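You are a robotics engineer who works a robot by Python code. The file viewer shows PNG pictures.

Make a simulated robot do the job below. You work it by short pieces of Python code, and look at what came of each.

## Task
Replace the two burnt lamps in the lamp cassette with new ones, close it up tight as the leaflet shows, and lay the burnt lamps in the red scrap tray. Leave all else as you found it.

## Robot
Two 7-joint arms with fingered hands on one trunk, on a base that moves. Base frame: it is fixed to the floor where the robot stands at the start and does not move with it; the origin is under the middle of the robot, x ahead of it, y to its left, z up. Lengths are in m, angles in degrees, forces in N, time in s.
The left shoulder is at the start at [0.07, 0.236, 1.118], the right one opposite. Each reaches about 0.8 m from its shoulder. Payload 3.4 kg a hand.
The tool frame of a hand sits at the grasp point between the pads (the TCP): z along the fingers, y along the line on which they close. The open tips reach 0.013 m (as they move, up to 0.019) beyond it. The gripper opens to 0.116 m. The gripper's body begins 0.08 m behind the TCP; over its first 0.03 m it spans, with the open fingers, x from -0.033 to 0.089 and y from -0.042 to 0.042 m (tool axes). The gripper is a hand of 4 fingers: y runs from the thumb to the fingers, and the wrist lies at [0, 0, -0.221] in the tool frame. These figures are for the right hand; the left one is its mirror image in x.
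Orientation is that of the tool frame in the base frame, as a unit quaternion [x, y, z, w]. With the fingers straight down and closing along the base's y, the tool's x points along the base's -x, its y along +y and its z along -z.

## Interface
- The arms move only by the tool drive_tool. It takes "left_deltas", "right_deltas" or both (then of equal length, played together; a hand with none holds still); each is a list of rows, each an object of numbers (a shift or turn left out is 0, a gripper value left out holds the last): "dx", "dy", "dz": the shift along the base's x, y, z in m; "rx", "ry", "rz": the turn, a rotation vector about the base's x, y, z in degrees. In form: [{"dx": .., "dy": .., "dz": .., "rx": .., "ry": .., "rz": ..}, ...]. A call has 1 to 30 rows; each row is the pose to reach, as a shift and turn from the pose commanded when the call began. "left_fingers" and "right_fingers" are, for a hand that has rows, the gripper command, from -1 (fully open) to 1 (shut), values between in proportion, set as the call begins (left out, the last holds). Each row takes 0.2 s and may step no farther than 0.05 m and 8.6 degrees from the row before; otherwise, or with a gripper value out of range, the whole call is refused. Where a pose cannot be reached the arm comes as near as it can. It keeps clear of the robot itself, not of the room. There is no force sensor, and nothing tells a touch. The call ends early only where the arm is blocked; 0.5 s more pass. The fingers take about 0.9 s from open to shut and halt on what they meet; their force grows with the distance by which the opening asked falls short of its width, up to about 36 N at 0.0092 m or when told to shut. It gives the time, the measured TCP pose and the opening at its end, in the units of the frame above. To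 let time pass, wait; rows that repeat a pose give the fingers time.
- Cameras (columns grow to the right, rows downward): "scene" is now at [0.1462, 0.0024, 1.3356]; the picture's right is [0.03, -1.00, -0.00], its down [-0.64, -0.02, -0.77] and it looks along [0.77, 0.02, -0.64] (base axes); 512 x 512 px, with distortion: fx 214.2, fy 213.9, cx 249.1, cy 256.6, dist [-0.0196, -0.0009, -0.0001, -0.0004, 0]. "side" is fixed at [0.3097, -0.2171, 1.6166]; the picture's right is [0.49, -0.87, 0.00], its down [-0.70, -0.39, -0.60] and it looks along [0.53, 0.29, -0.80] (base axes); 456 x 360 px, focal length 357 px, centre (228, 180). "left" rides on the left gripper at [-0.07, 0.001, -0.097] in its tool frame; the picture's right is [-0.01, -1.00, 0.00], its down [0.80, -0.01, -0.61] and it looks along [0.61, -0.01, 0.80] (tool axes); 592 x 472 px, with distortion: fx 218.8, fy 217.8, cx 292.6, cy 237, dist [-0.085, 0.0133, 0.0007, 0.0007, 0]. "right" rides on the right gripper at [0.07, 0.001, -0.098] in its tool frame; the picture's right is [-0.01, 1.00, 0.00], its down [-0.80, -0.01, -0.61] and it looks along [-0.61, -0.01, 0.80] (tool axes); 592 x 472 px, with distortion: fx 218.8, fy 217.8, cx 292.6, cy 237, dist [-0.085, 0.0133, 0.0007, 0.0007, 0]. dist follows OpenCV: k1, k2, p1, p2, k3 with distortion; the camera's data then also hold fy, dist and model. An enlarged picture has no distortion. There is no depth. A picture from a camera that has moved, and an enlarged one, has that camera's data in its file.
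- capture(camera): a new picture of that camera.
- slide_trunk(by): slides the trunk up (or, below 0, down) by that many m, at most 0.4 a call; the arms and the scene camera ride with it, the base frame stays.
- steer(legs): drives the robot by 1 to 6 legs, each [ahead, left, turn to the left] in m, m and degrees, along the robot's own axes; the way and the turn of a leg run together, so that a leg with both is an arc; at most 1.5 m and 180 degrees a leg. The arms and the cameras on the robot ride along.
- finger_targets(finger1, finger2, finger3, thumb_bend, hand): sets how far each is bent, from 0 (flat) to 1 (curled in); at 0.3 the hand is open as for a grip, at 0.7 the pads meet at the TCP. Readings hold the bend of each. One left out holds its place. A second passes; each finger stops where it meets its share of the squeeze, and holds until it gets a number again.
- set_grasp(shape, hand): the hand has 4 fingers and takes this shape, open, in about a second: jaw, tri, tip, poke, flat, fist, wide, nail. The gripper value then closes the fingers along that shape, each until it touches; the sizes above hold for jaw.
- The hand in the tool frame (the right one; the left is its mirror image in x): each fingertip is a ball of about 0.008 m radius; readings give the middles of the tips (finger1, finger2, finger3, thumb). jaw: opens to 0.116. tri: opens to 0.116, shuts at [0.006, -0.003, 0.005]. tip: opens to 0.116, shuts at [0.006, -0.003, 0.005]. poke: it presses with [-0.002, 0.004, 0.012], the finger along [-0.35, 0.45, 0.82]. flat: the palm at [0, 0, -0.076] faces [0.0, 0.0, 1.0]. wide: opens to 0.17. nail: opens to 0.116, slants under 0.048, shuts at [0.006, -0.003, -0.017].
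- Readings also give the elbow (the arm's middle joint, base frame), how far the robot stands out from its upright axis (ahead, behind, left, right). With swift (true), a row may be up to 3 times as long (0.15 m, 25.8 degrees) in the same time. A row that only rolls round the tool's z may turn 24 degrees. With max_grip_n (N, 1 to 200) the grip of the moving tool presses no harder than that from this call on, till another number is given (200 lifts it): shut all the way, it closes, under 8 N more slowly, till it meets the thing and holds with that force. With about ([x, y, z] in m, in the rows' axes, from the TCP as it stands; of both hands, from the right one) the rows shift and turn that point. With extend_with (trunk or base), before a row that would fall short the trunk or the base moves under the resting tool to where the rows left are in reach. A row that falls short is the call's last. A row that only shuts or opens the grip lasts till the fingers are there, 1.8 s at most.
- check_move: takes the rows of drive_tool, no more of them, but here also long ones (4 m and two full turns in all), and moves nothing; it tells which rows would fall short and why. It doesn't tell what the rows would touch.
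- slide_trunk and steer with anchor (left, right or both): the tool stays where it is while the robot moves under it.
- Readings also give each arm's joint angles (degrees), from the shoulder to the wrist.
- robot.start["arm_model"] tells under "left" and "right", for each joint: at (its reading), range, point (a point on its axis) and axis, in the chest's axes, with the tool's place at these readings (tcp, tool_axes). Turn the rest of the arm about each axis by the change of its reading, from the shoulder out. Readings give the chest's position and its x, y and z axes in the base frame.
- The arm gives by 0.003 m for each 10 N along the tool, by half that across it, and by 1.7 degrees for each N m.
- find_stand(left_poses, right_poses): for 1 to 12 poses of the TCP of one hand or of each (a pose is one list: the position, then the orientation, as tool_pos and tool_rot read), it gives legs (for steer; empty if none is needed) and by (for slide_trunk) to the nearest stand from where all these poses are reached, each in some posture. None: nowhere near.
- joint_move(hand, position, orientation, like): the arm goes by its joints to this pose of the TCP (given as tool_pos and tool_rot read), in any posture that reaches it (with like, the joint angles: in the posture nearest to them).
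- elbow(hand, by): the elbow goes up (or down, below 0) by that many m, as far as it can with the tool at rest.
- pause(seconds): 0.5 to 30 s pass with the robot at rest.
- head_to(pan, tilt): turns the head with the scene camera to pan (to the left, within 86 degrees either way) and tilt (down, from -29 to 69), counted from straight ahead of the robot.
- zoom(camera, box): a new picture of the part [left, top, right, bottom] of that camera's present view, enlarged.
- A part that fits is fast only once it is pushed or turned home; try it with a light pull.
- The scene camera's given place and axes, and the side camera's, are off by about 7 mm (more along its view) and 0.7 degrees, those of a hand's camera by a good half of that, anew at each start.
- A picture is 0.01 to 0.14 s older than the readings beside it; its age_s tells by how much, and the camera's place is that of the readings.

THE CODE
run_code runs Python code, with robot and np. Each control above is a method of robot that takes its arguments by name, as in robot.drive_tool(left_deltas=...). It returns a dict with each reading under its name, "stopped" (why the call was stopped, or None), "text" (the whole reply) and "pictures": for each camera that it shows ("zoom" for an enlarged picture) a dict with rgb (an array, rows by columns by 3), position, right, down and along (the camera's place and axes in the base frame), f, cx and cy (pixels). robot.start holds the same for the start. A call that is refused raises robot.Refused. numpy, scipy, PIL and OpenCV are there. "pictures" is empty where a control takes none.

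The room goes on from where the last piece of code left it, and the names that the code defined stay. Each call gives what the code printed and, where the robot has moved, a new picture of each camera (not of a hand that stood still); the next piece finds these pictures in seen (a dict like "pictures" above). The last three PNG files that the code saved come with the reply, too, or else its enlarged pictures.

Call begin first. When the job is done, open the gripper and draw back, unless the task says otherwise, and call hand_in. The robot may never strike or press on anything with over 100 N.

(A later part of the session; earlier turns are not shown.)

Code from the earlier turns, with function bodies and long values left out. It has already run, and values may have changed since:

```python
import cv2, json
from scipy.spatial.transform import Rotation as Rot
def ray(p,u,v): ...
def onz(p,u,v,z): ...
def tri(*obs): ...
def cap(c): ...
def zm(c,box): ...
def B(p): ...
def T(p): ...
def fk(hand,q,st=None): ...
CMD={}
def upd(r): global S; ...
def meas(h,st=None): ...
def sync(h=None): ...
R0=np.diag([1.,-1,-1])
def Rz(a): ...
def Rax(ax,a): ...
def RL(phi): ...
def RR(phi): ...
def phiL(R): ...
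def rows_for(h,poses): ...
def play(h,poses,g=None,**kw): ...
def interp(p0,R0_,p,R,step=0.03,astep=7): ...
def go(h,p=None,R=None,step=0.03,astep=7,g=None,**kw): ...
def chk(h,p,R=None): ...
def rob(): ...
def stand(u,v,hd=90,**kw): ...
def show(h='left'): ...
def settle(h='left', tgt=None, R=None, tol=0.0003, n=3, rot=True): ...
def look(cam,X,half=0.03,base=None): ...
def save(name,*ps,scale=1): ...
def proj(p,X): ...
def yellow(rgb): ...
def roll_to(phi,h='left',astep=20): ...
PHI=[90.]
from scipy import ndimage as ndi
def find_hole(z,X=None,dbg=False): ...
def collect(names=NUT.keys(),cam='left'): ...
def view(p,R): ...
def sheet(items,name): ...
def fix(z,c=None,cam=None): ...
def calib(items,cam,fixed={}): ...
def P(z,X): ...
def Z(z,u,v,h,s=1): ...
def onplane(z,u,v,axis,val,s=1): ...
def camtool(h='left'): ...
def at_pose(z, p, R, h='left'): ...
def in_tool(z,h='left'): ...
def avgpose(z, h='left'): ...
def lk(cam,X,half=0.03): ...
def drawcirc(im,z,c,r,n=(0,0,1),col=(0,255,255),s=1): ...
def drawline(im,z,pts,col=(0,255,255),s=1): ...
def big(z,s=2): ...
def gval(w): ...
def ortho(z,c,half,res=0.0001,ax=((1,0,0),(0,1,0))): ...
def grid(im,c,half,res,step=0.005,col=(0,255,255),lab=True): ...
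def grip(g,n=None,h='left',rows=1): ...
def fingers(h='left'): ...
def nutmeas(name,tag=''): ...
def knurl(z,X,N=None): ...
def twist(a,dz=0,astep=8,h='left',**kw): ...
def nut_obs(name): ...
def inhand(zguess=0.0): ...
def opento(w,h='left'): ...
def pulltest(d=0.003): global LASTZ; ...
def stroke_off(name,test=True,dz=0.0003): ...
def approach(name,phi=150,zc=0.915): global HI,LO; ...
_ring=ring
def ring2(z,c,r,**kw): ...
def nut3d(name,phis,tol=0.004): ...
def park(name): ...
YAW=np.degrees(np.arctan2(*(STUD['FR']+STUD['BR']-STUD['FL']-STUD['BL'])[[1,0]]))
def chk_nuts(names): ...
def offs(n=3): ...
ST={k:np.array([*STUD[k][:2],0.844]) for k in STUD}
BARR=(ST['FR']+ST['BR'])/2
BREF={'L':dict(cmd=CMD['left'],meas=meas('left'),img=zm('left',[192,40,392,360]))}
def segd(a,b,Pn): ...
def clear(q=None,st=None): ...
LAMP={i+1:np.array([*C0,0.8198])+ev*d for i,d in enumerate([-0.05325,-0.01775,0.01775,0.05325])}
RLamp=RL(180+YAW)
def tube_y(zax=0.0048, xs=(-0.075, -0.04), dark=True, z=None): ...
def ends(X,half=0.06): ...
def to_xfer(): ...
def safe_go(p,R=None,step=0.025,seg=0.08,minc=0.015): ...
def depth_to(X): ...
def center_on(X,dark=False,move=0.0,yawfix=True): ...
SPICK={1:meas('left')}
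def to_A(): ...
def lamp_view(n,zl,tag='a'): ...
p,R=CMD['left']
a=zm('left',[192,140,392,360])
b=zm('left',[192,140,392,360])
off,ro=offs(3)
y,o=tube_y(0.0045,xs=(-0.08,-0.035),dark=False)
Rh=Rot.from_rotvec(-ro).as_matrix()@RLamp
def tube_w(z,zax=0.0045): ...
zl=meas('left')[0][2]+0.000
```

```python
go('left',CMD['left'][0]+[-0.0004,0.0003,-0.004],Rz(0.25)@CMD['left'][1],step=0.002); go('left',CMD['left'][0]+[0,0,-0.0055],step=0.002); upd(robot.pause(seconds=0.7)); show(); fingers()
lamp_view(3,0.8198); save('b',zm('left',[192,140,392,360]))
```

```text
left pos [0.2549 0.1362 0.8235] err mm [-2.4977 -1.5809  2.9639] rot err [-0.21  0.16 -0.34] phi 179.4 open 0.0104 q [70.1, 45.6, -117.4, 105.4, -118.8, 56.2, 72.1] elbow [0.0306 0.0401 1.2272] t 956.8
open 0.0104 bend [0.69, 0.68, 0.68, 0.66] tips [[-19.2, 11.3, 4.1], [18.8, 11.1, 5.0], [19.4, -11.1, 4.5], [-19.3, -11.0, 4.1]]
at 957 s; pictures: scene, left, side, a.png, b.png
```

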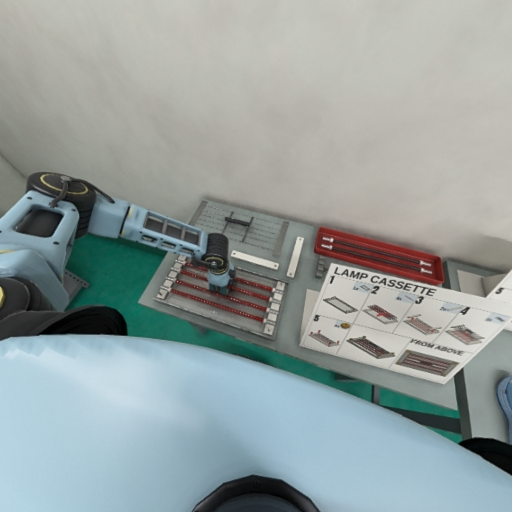

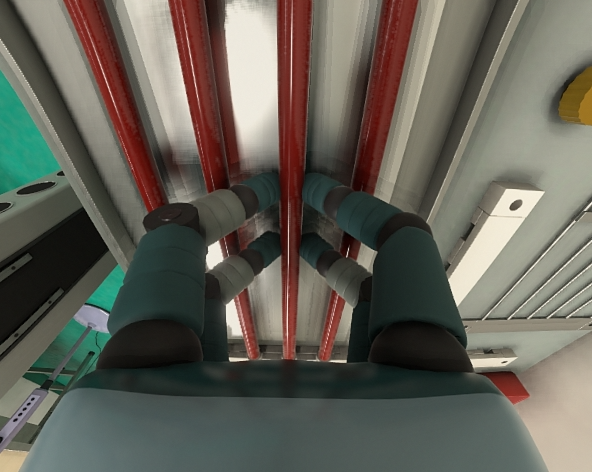

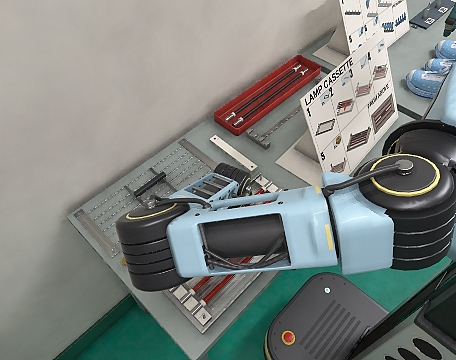

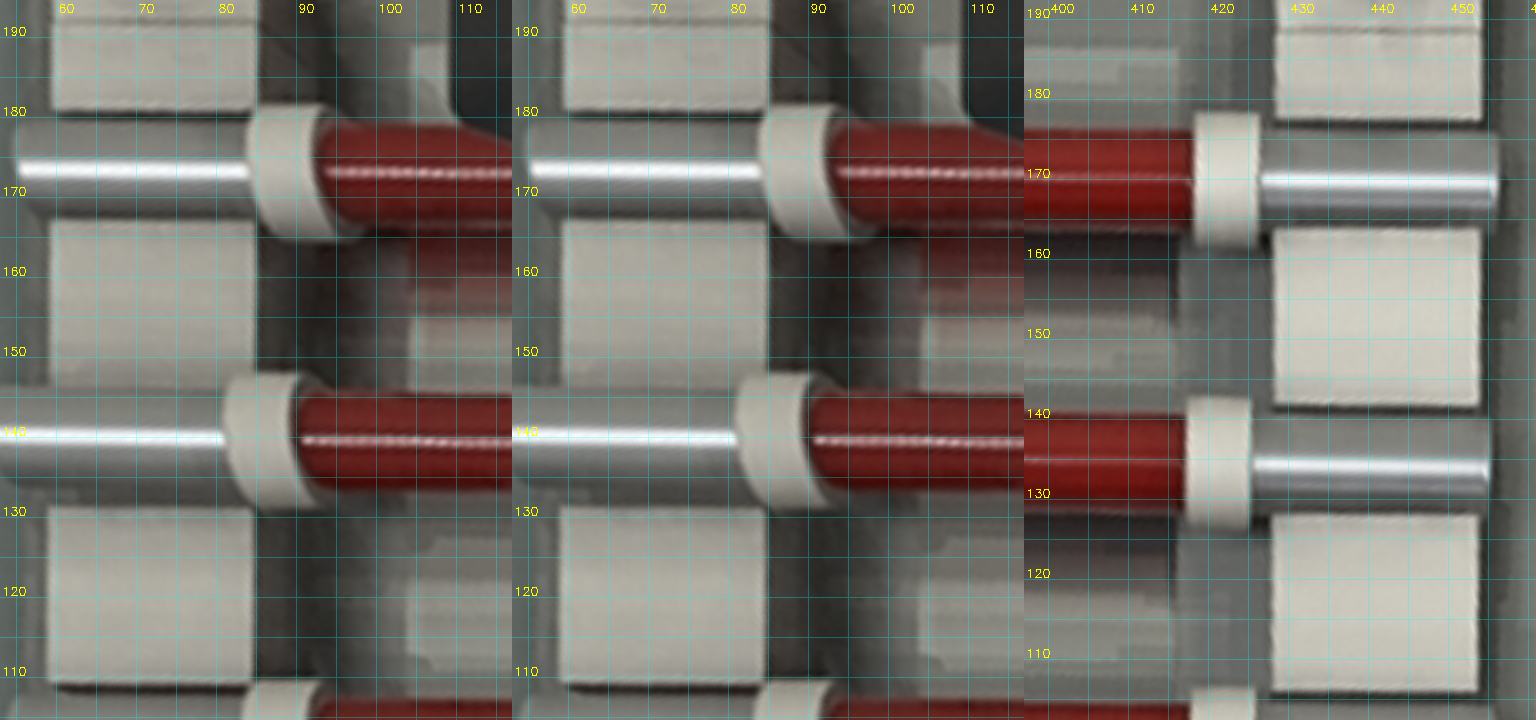

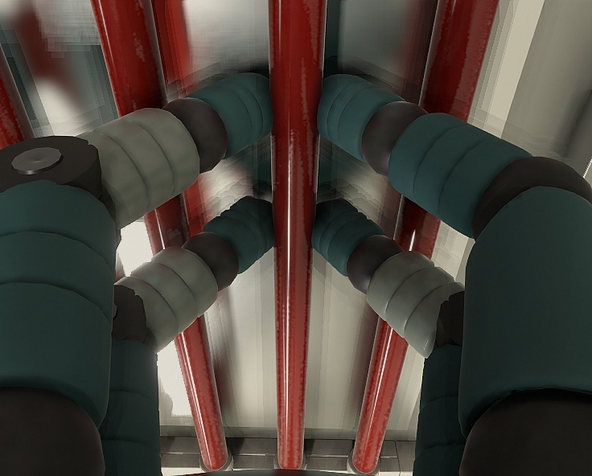

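```python
go('left',CMD['left'][0]+[0.0008,0,-0.002],step=0.001); upd(robot.pause(seconds=0.5)); show()
opento(0.016); upd(robot.pause(seconds=0.5)); fingers()
go('left',CMD['left'][0]+[0,0,0.015],step=0.003); go('left',CMD['left'][0]+[0,0,0.06],step=0.012)
go('left',[0.22,0.28,0.93]); upd(robot.pause(seconds=0.5))
lamp_view(3,0.8198); save('b',lk('scene',[0.256,0.12,0.82],0.22),scale=2)
```

```text
left pos [0.2576 0.1366 0.8199] err mm [-0.6143 -1.1578  1.3639] rot err [-0.2   0.04 -0.1 ] phi 179.7 open 0.0104 q [69.8, 45.2, -117.3, 105.0, -119.0, 56.0, 72.3] elbow [0.033  0.0399 1.2245] t 958.4
open 0.0143 bend [0.66, 0.66, 0.66, 0.65] tips [[-18.5, 15.2, 4.2], [18.8, 14.1, 4.3], [18.9, -13.7, 3.8], [-18.9, -14.1, 3.9]]
at 965 s; pictures: scene, left, side, a.png, b.png
```

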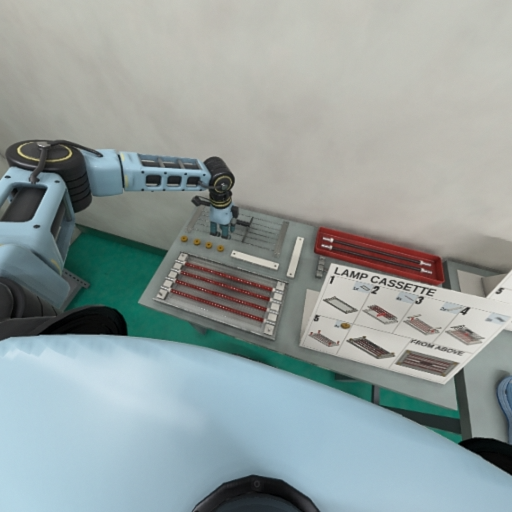

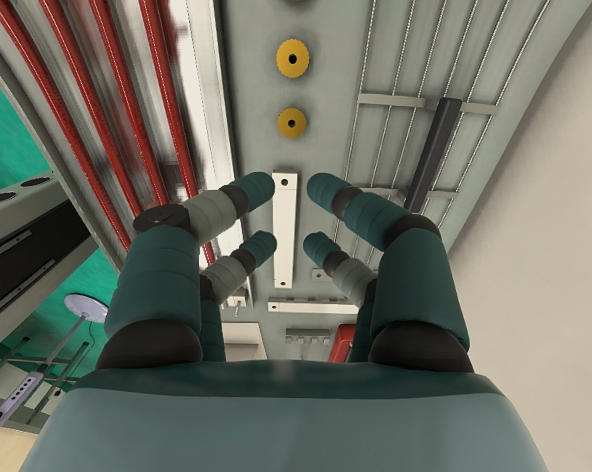

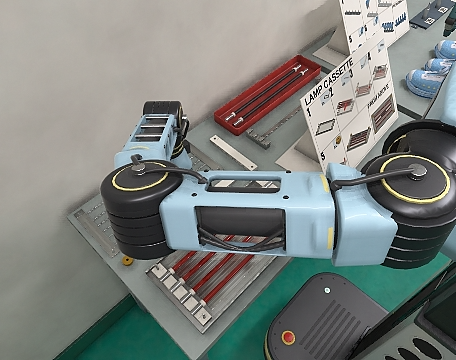

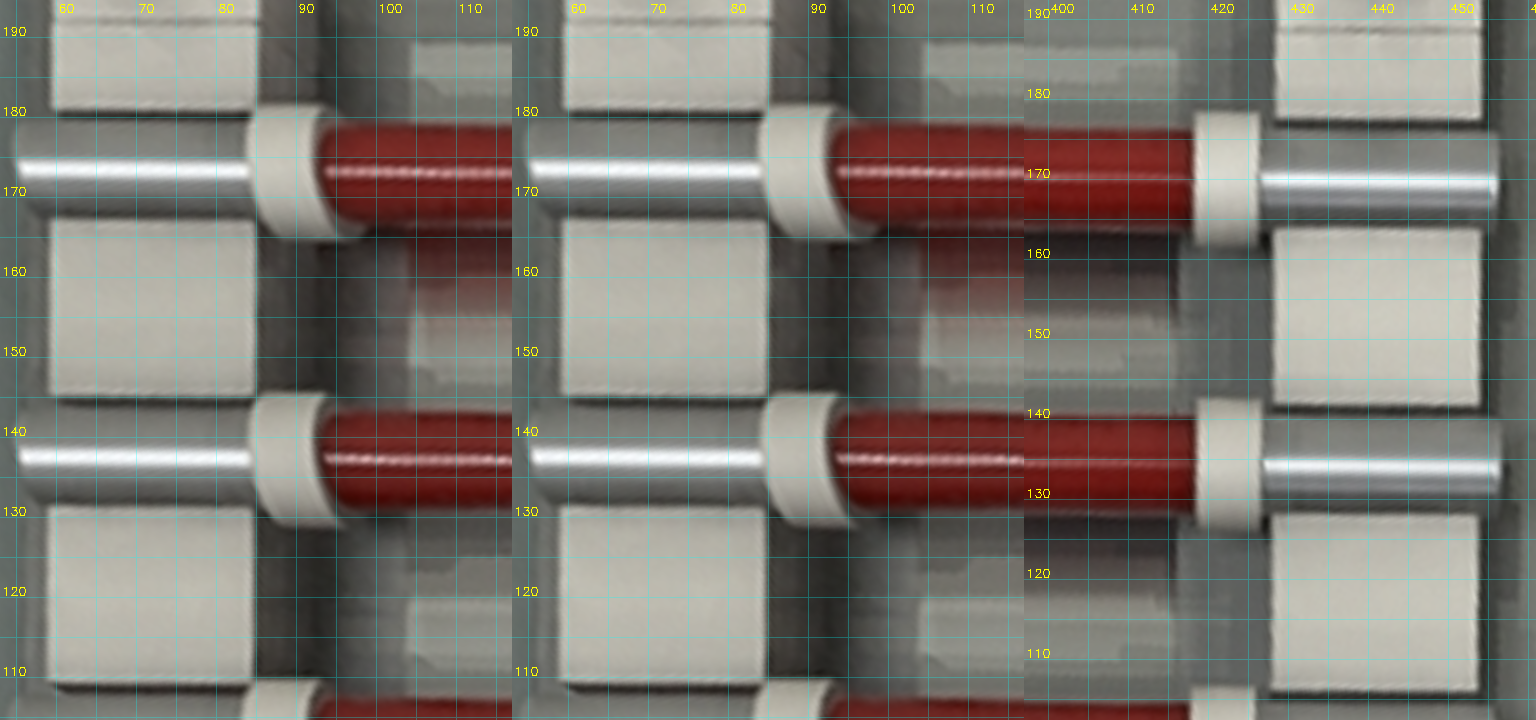

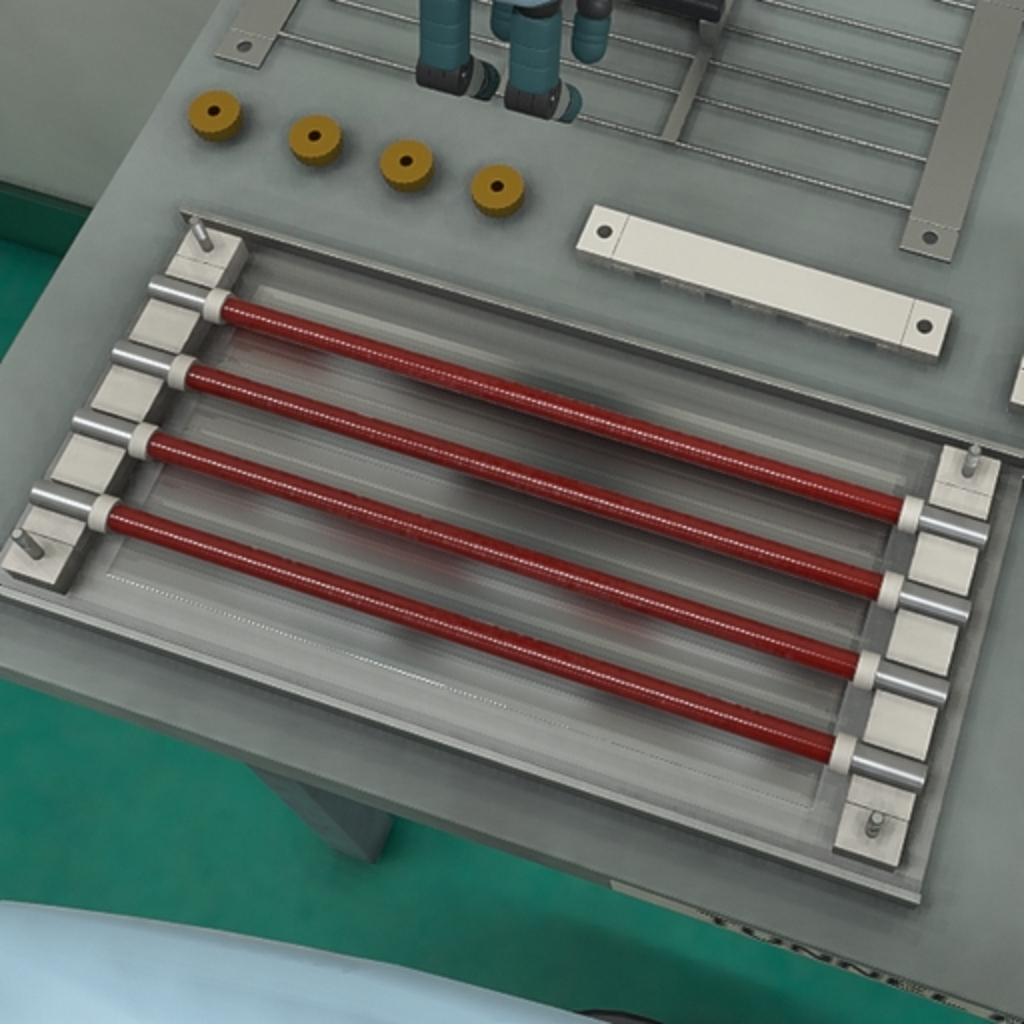

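```python
go('left',[0.24,0.20,1.02])
stand(0.455,-0.168); upd(robot.slide_trunk(by=-0.075)); upd(robot.head_to(pan=20,tilt=58)); upd(robot.pause(seconds=1)); sync(); PHI[0]=phiL(CMD['left'][1])%360; show()
def bar_holes(zt,near=(-0.062,0.0),far=(0.098,0.0),search=0.008):
    # holes of a bar in the tool frame, its top at tool depth zt
    p,R=meas('left'); out=[]; vs=[]; zs=[]
    for x,y in (near,far):
        z=look('left',p+R@[x,y,zt],0.018); a=at_pose(z,np.zeros(3),R0)
        X,sc_,v=_ring(a,np.array([x,-y,-zt]),0.0038,search=search,mode='gray'); out.append(np.r_[(R0.T@X)[:2],sc_]); vs.append(v); zs.append(z)
    return np.array(out),vs,zs
opento(0.040)
pr=BREF['R']['park_meas'][0]
go('left',[0.40,0.33,0.92]); twist(90-PHI[0],astep=15); go('left',[pr[0],pr[1],0.90],RL(89.8)); go('left',[pr[0],pr[1],0.835],step=0.012); off,ro=offs(2); show()
zt=meas('left')[0][2]-0.812; H,vs,zs=bar_holes(zt); print(zt,H); save('a',*vs)
```

```text
stand (array([ 0.4544, -0.1685]), np.float64(89.8))
left pos [0.2488 0.2502 0.9438] err mm [0. 0. 0.] rot err [0. 0. 0.] phi -179.9 open 0.0178 q [92.7, 55.9, -106.0, 115.4, -94.6, 77.2, 60.1] elbow [0.0086 0.0776 1.2358] t 972.9
offs [[0.6, 1.4, 0.7], [1.1, 2.2, 0.5]] [0.07 0.11 0.04]
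left pos [0.4698 0.3505 0.8355] err mm [1.6734 2.2203 0.5   ] rot err [ 0.07  0.09 -0.03] phi 89.8 open 0.0408 q [76.0, -0.3, -104.5, 52.9, -93.0, 70.1, -34.4] elbow [0.2502 0.1654 1.1614] t 983.2
0.023499999999999965 [[-0.0609 -0.0015  0.8069]
 [ 0.0988  0.002   0.8243]]
at 983 s; pictures: scene, right, left, side, a.png
```

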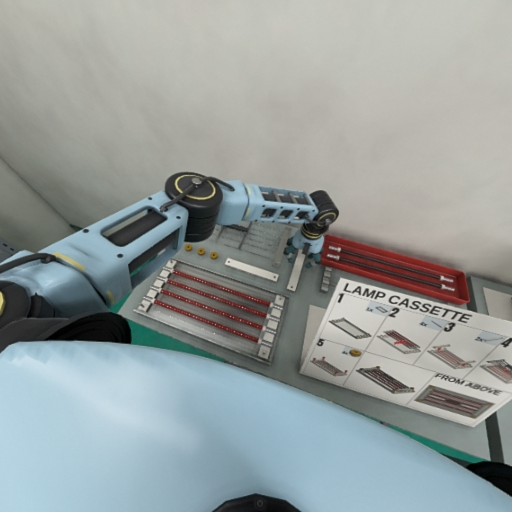

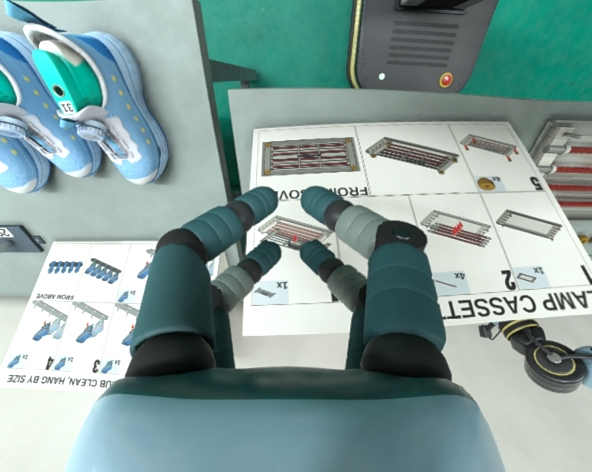

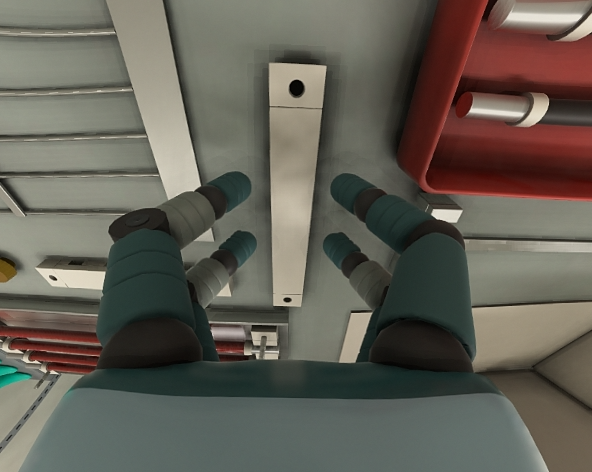

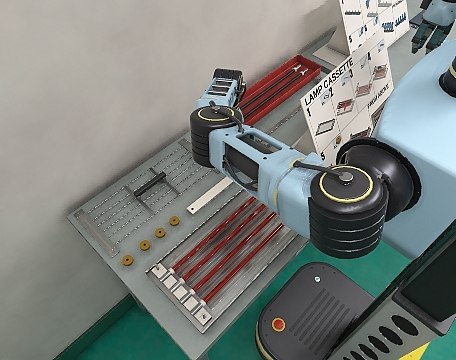

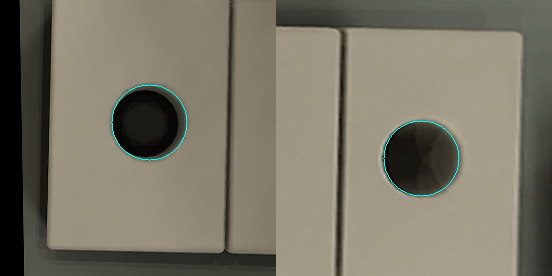

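```python
CT=camtool()[0]
def bar_pose(zt,**kw):
    H,vs,zs=bar_holes(zt,**kw); assert H[:,2].min()>0.45,H
    k=0.160/np.linalg.norm(H[1,:2]-H[0,:2]); Q=CT[:2]+(H[:,:2]-CT[:2])*k; d=CT[2]+(zt-CT[2])*k
    yaw=np.degrees(np.arctan2(*(Q[1]-Q[0])[[1,0]]))
    print('holes',(Q*1000).round(2).tolist(),'depth %.2f'%(d*1000),'yaw %.2f'%yaw,'sc',H[:,2].round(2)); return Q,d,yaw,vs
def align_bar(zt,want):
    Q,d,yaw,vs=bar_pose(zt); p,R=CMD['left']; g=Q[0]+(Q[1]-Q[0])*0.06225/0.16
    go('left',p+R@[g[0],g[1],d-want],R@Rz(yaw),step=0.004); upd(robot.pause(seconds=0.6))
def pick_bar():
    align_bar(meas('left')[0][2]-0.812,0.010); align_bar(0.010,0.0022); show()
    Q,d,yaw,vs=bar_pose(0.002); fingers()
    grip(1,15,rows=3); upd(robot.pause(seconds=0.7)); fingers(); Q,d,yaw,vs=bar_pose(0.002)
    go('left',CMD['left'][0]+[0,0,0.012],step=0.003); upd(robot.pause(seconds=0.5)); Q,d,yaw,vs=bar_pose(0.002)
    save('a',zm('left',[192,40,392,360]),*vs); return Q,d,yaw
Q,d,yaw=pick_bar()
```

```text
holes [[-60.84, -1.55], [99.12, 2.06]] depth 23.77 yaw 1.29 sc [0.81 0.82]
holes [[-63.27, 0.44], [96.73, 0.24]] depth 9.14 yaw -0.07 sc [0.82 0.82]
left pos [0.4689 0.3481 0.8139] err mm [ 0.974   0.165  -0.3874] rot err [ 0.11 -0.23 -0.11] phi 88.5 open 0.0408 q [73.4, -1.5, -105.2, 49.8, -93.6, 68.0, -37.0] elbow [0.2512 0.1586 1.1529] t 986.4
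holes [[-63.24, -0.15], [96.76, -0.25]] depth 2.31 yaw -0.04 sc [0.81 0.82]
open 0.0408 bend [0.57, 0.56, 0.57, 0.55] tips [[-18.5, 28.3, 4.4], [18.8, 27.5, 4.6], [19.1, -28.3, 4.3], [-19.6, -27.8, 4.2]]
open 0.0254 bend [0.64, 0.64, 0.63, 0.61] tips [[-18.2, 18.3, 4.1], [19.4, 18.2, 3.8], [18.6, -18.7, 4.1], [-19.0, -18.8, 2.3]]
holes [[-63.15, -0.05], [96.85, -0.55]] depth 2.12 yaw -0.18 sc [0.82 0.82]
holes [[-63.13, 0.06], [96.87, -0.75]] depth 2.87 yaw -0.29 sc [0.82 0.82]
at 990 s; pictures: scene, left, side, a.png
```

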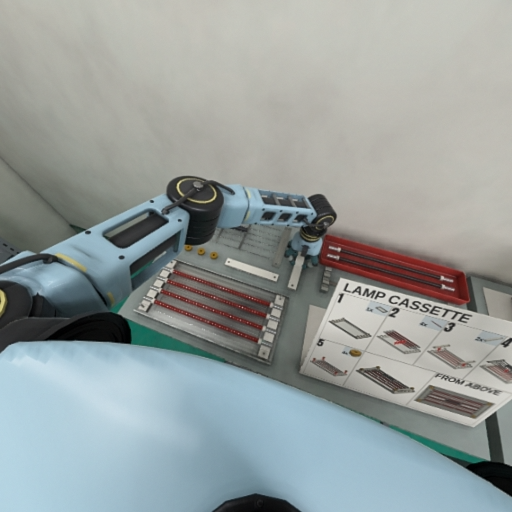

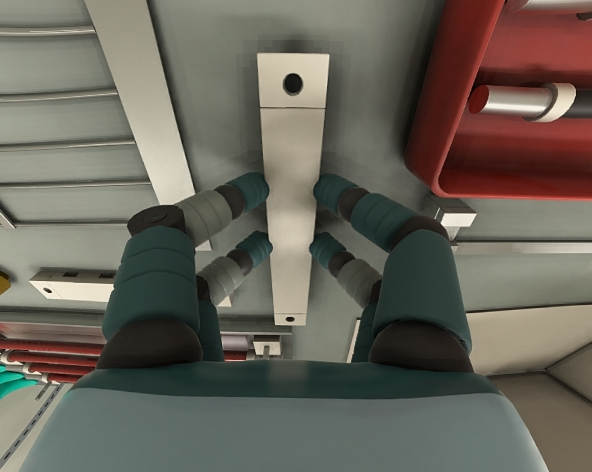

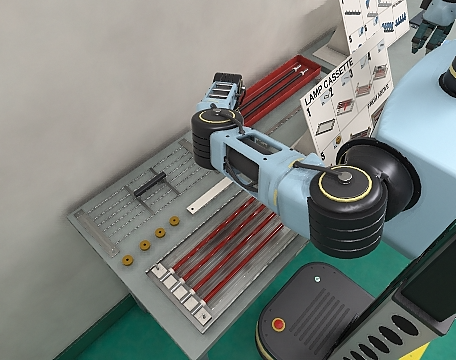

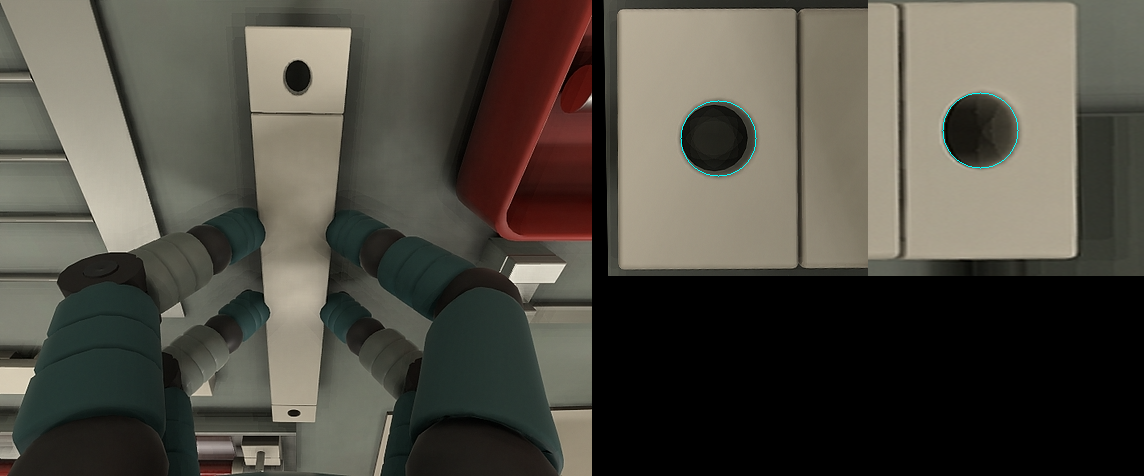

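```python
def stud_through(Qn,dtop,st):
    # near stud's top as seen through the near hole, in the tool frame
    p,R=meas('left'); dz=p[2]-0.8445
    z=look('left',p+R@[Qn[0],Qn[1],dtop],0.012); a=at_pose(z,np.zeros(3),R0)
    c=np.array([Qn[0],-Qn[1],-dz]); o=ortho(a,c,0.008,0.00004)
    im=o.copy(); cv2.circle(im,(200,200),int(0.0021/0.00004),(0,255,255),1); cv2.drawMarker(im,(200,200),(0,255,255),cv2.MARKER_CROSS,8)
    return im,a,c,z
def over_studs(near,Q,d,yaw,h):
    R=RL(90+YAW)@Rz(-yaw); p=np.array([*ST[near][:2],0])-R@np.array([Q[0][0],Q[0][1],0]); p[2]=0.8445+0.012+d+h; return p,R
go('left',CMD['left'][0]+[0,0,0.06],step=0.012); go('left',[0.442,0.29,0.89],step=0.02)
p,R=over_studs('BR',Q,0.0025,yaw,0.02); go('left',p,R,step=0.02); off,ro=offs(3)
Q,d,yaw,vs=bar_pose(0.002)
p,R=over_studs('BR',Q,0.0025,yaw,0.004); go('left',p-off,Rot.from_rotvec(-ro).as_matrix()@R,step=0.004); upd(robot.pause(seconds=0.7)); show()
im,a,c,z=stud_through(Q[0],0.0025,'BR'); sf=lk('scene',ST['FR'],0.02)
cf=np.array([*ST['FR'][:2],0.859])
save('a',im,z); save('b',grid(ortho(sf,cf,0.025,0.0001),cf,0.025,0.0001),zm('left',[192,200,392,360]))
```

```text
offs [[-0.1, 0.7, 0.1], [1.4, 0.2, -0.0], [1.8, 0.8, 0.6]] [-0.36  0.09 -0.27]
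holes [[-63.23, -0.25], [96.77, -0.55]] depth 2.81 yaw -0.11 sc [0.78 0.79]
left pos [0.4407 0.1338 0.8625] err mm [ 0.1646  0.2433 -0.2586] rot err [ 0.07 -0.09 -0.19] phi 89.6 open 0.0253 q [81.6, 19.2, -111.8, 116.2, -109.2, 71.8, 11.5] elbow [0.156  0.1629 1.1894] t 1002.2
at 1002 s; pictures: scene, left, side, a.png, b.png
```

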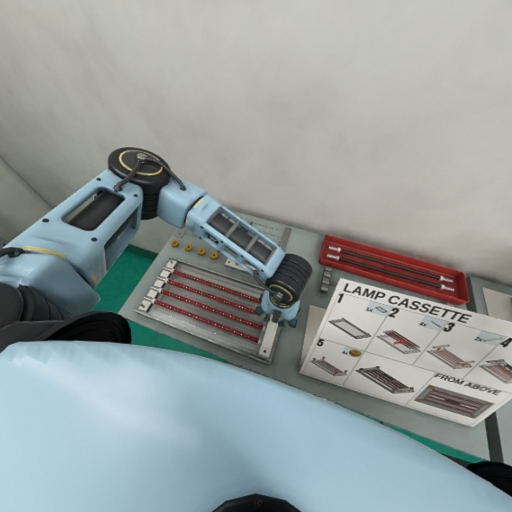

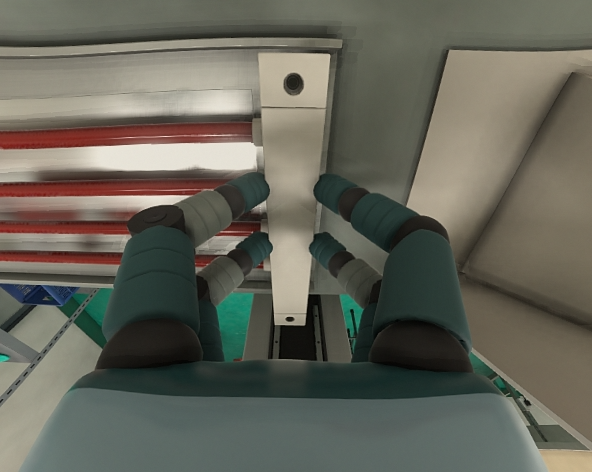

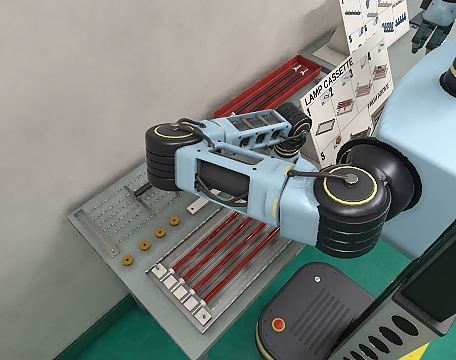

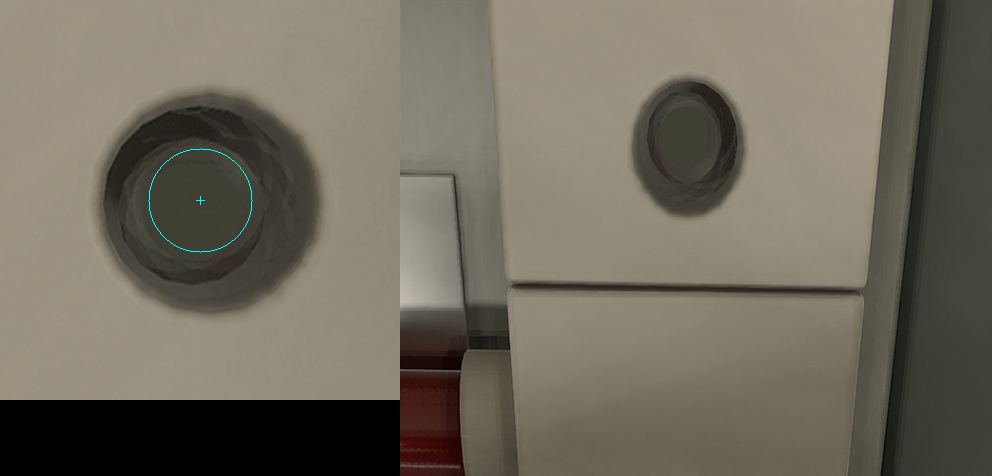

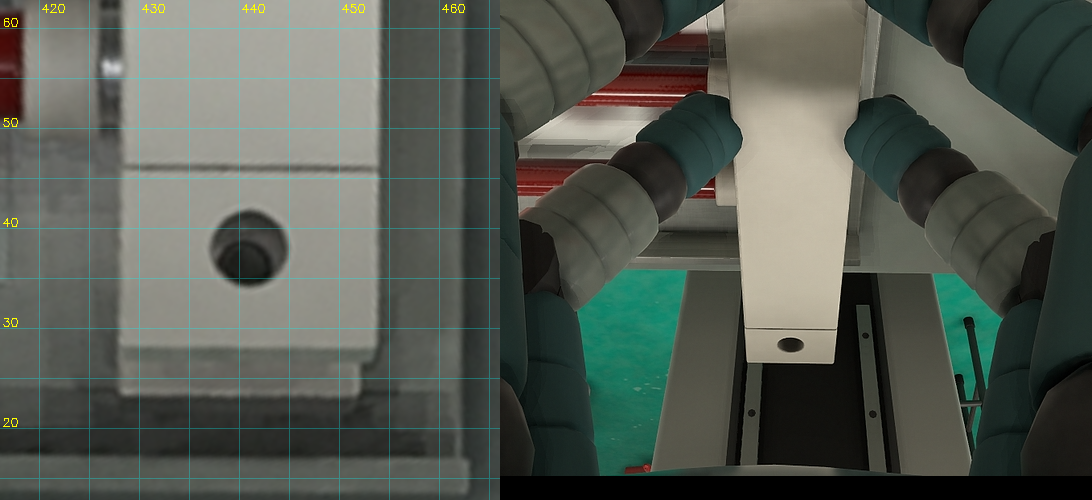

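```python
p0=CMD['left'][0]
go('left',p0+[0,0,-0.009],step=0.0015); upd(robot.pause(seconds=0.5)); show(); Q2,d2,yaw2,vs=bar_pose(0.002); a=zm('left',[192,40,392,360])
assert abs(d2-d)<0.0012
go('left',p0+[0,0,-0.0285],step=0.002); upd(robot.pause(seconds=0.5)); show(); b=zm('left',[192,40,392,360])
save('a',a,b); save('b',lk('scene',BARR,0.1),scale=2)
```

```text
left pos [0.4427 0.1351 0.8524] err mm [ 2.1983  1.5254 -1.3586] rot err [-0.02 -0.02 -0.19] phi 89.6 open 0.0253 q [80.6, 18.9, -112.7, 115.1, -110.3, 71.0, 11.3] elbow [0.1575 0.1635 1.1817] t 1004.3
holes [[-63.23, -0.25], [96.77, -0.35]] depth 2.81 yaw -0.04 sc [0.81 0.78]
left pos [0.4408 0.1334 0.8355] err mm [ 0.2965 -0.239   1.2414] rot err [-0.02 -0.02 -0.19] phi 89.6 open 0.0253 q [78.5, 18.2, -114.3, 112.9, -112.5, 69.4, 11.1] elbow [0.1583 0.1592 1.1715] t 1007.1
at 1007 s; pictures: scene, left, side, a.png, b.png
```

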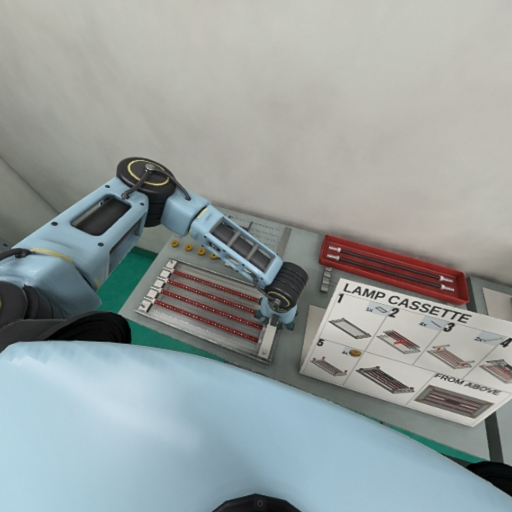

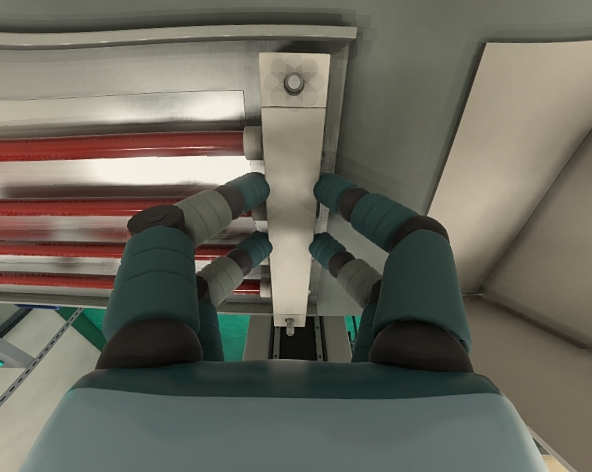

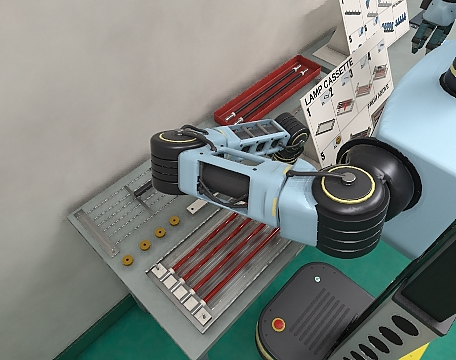

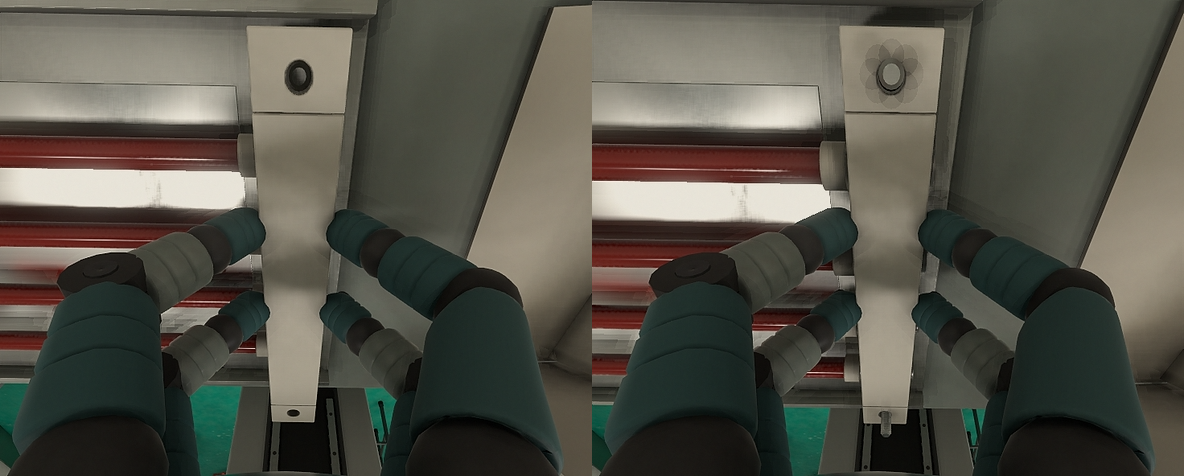

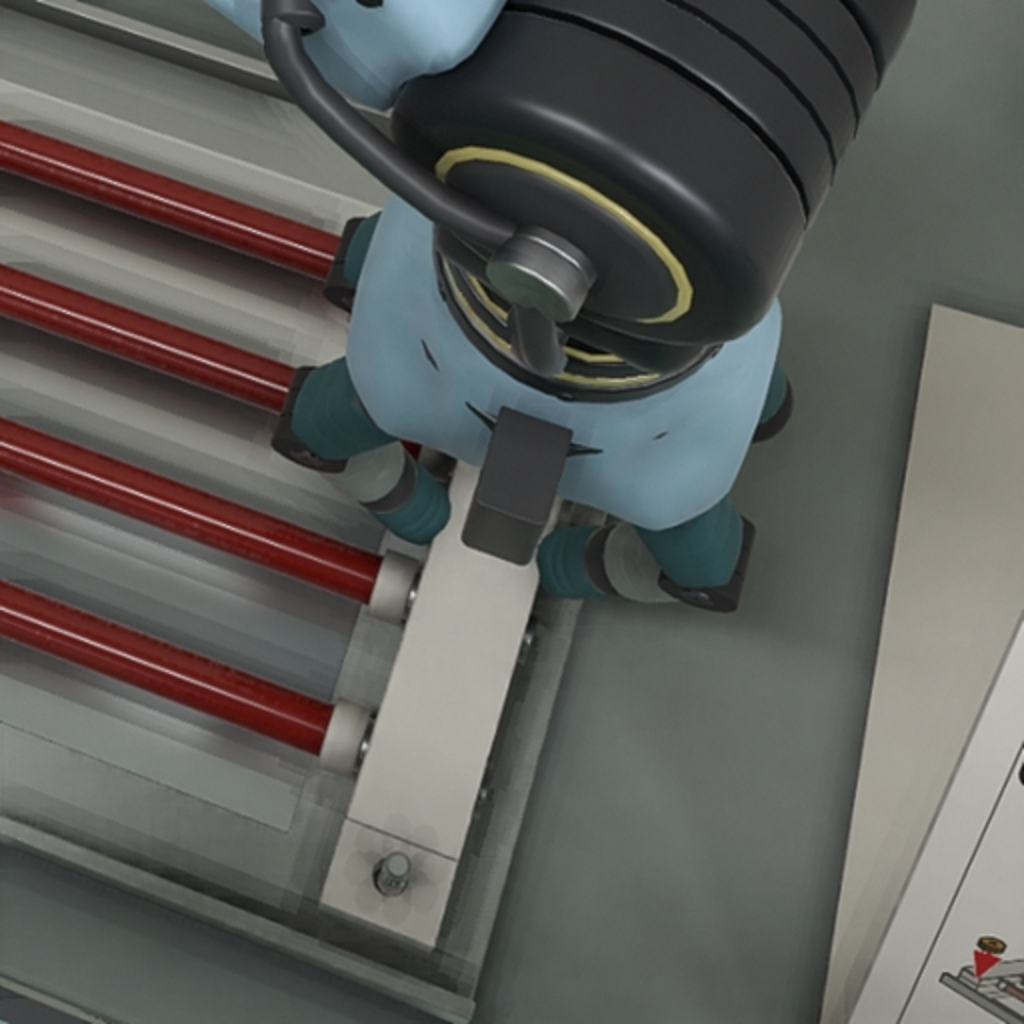

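```python
go('left',CMD['left'][0]+[0,0,-0.0025],step=0.001); upd(robot.pause(seconds=0.5)); show()
opento(0.040); upd(robot.pause(seconds=0.5))
go('left',CMD['left'][0]+[0,0,0.03],step=0.006); upd(robot.pause(seconds=0.5))
zn=lk('left',ST['BR'],0.02); zf=lk('left',ST['FR'],0.02); save('b',zn,zf)
go('left',CMD['left'][0]+[0,0,0.03],step=0.012)
pl=BREF['L']['park_meas'][0]
go('left',[0.38,0.2,0.90]); twist(179.7-PHI[0],astep=15); go('left',[pl[0],pl[1],0.89],RL(179.7)); go('left',[pl[0],pl[1],0.835],step=0.012); upd(robot.pause(seconds=0.7)); show()
Q,d,yaw=pick_bar()
```

```text
left pos [0.4421 0.1331 0.8328] err mm [ 1.5158 -0.5274  1.0414] rot err [-0.02 -0.02 -0.19] phi 89.6 open 0.0254 q [78.3, 18.0, -114.3, 112.7, -112.6, 69.4, 11.1] elbow [0.1594 0.1624 1.1705] t 1008.4
left pos [0.3074 0.2681 0.8334] err mm [-0.3949  0.3067 -1.6   ] rot err [-0.34 -0.04  0.09] phi 179.8 open 0.0406 q [79.1, 39.1, -108.2, 99.5, -103.2, 67.2, 64.4] elbow [0.0674 0.1231 1.1815] t 1019.7
holes [[-60.59, -0.65], [99.39, 1.47]] depth 22.73 yaw 0.76 sc [0.81 0.82]
holes [[-63.44, -0.85], [96.56, -1.15]] depth 10.53 yaw -0.11 sc [0.81 0.82]
left pos [0.3085 0.2686 0.8141] err mm [ 0.1319 -0.0137  0.1635] rot err [ 0.24 -0.09 -0.07] phi 179.0 open 0.0401 q [76.8, 37.5, -108.9, 96.8, -105.1, 64.8, 63.6] elbow [0.0761 0.1267 1.1725] t 1023.1
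holes [[-62.75, 1.15], [97.25, 0.75]] depth 1.88 yaw -0.14 sc [0.82 0.81]
open 0.0401 bend [0.56, 0.56, 0.56, 0.56] tips [[-18.6, 27.9, 4.2], [19.3, 27.7, 3.5], [19.0, -27.7, 5.2], [-18.8, -28.0, 5.6]]
open 0.0228 bend [0.62, 0.63, 0.64, 0.63] tips [[-19.2, 19.6, 4.5], [18.6, 19.7, 3.2], [18.9, -17.1, 3.3], [-18.9, -17.7, 4.8]]
holes [[-62.47, 2.14], [97.52, -0.25]] depth 1.50 yaw -0.86 sc [0.83 0.81]
holes [[-62.45, 2.15], [97.54, -0.25]] depth 2.11 yaw -0.86 sc [0.83 0.81]
at 1027 s; pictures: scene, left, side, b.png, a.png
```

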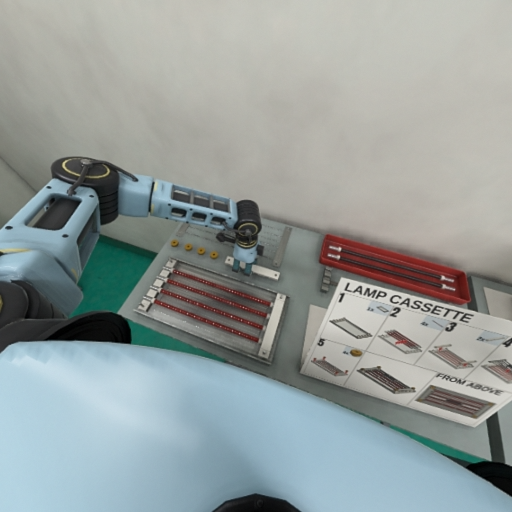

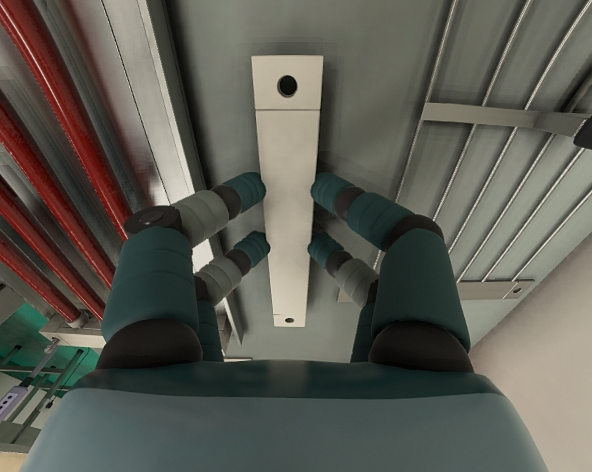

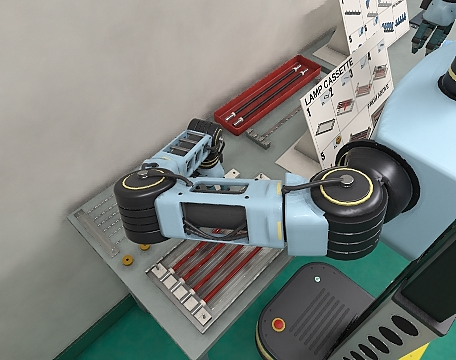

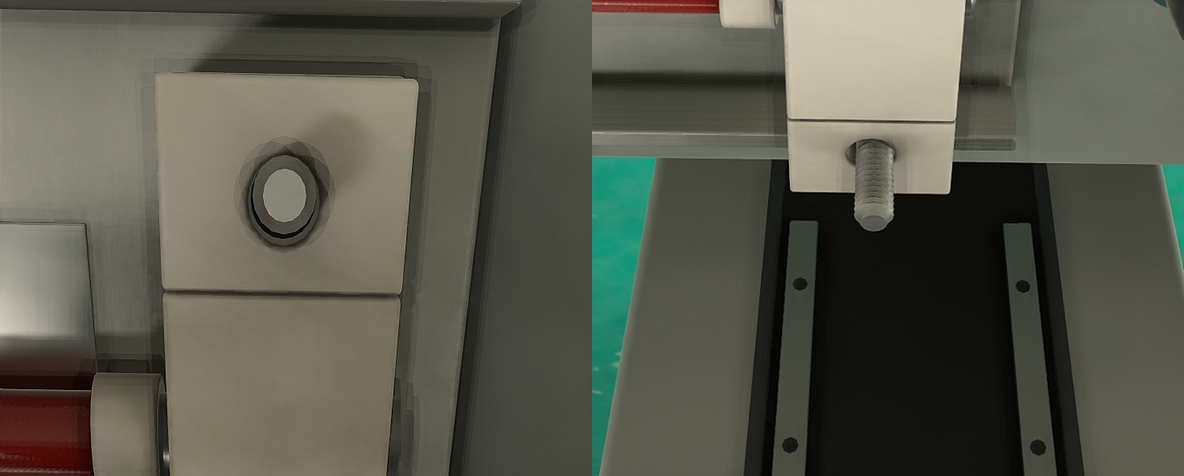

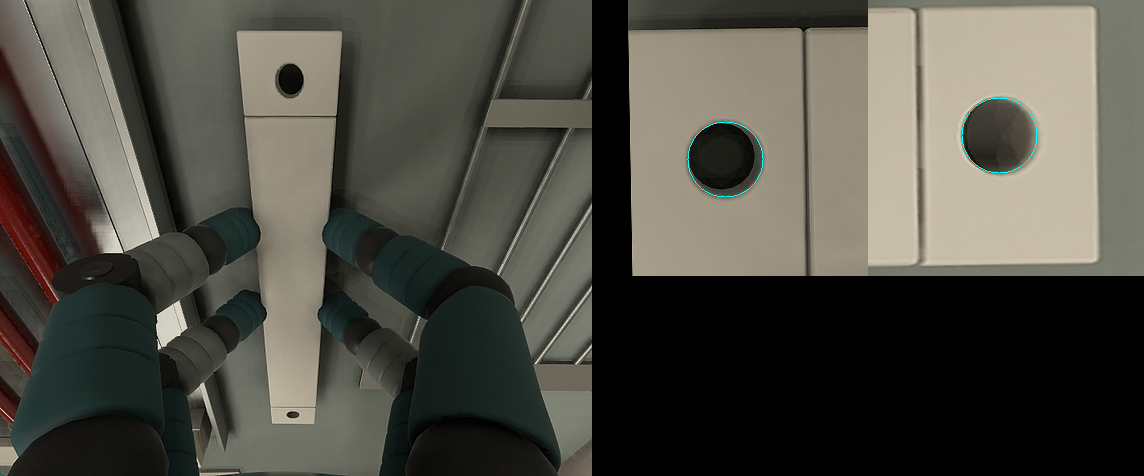

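```python
go('left',CMD['left'][0]+[0,0,0.07],step=0.012); go('left',[0.16,0.22,0.90],step=0.02); twist(90-phiL(CMD['left'][1])%360,astep=8); PHI[0]=90
p,R=over_studs('BL',Q,0.0018,yaw,0.02); go('left',[p[0],p[1],0.90],R,step=0.02); go('left',p,R,step=0.01); off,ro=offs(3)
Q,d,yaw,vs=bar_pose(0.002)
p,R=over_studs('BL',Q,0.0018,yaw,0.004); go('left',p-off,Rot.from_rotvec(-ro).as_matrix()@R,step=0.004); upd(robot.pause(seconds=0.7)); show(); print(p,phiL(R))
im,a,c,z=stud_through(Q[0],0.0018,'BL'); sf=lk('scene',ST['FL'],0.02)
cf=np.array([*ST['FL'][:2],meas('left')[0][2]-0.002]); cg=np.array([*ST['FL'][:2],0.819])
save('a',im,z); save('b',grid(ortho(sf,cf,0.03,0.0001),cf,0.03,0.0001),grid(ortho(sf,cg,0.03,0.0001),cg,0.03,0.0001))
```

```text
offs [[1.6, -0.8, 2.1], [0.9, -0.4, -0.1], [1.0, 0.1, 0.2]] [-0.02 -0.18 -0.04]
holes [[-62.42, 1.17], [97.58, 0.16]] depth 2.99 yaw -0.36 sc [0.78 0.83]
left pos [0.0719 0.1377 0.8633] err mm [ 0.2641 -0.3626  1.7326] rot err [-0.22  0.13 -0.11] phi 89.2 open 0.0227 q [76.9, 94.7, -109.3, 124.8, -109.1, 63.5, -56.0] elbow [-0.0577 -0.0958  1.2273] t 1043.6
[0.0728 0.1377 0.8623] 89.27494548521089
at 1044 s; pictures: scene, left, side, a.png, b.png
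```

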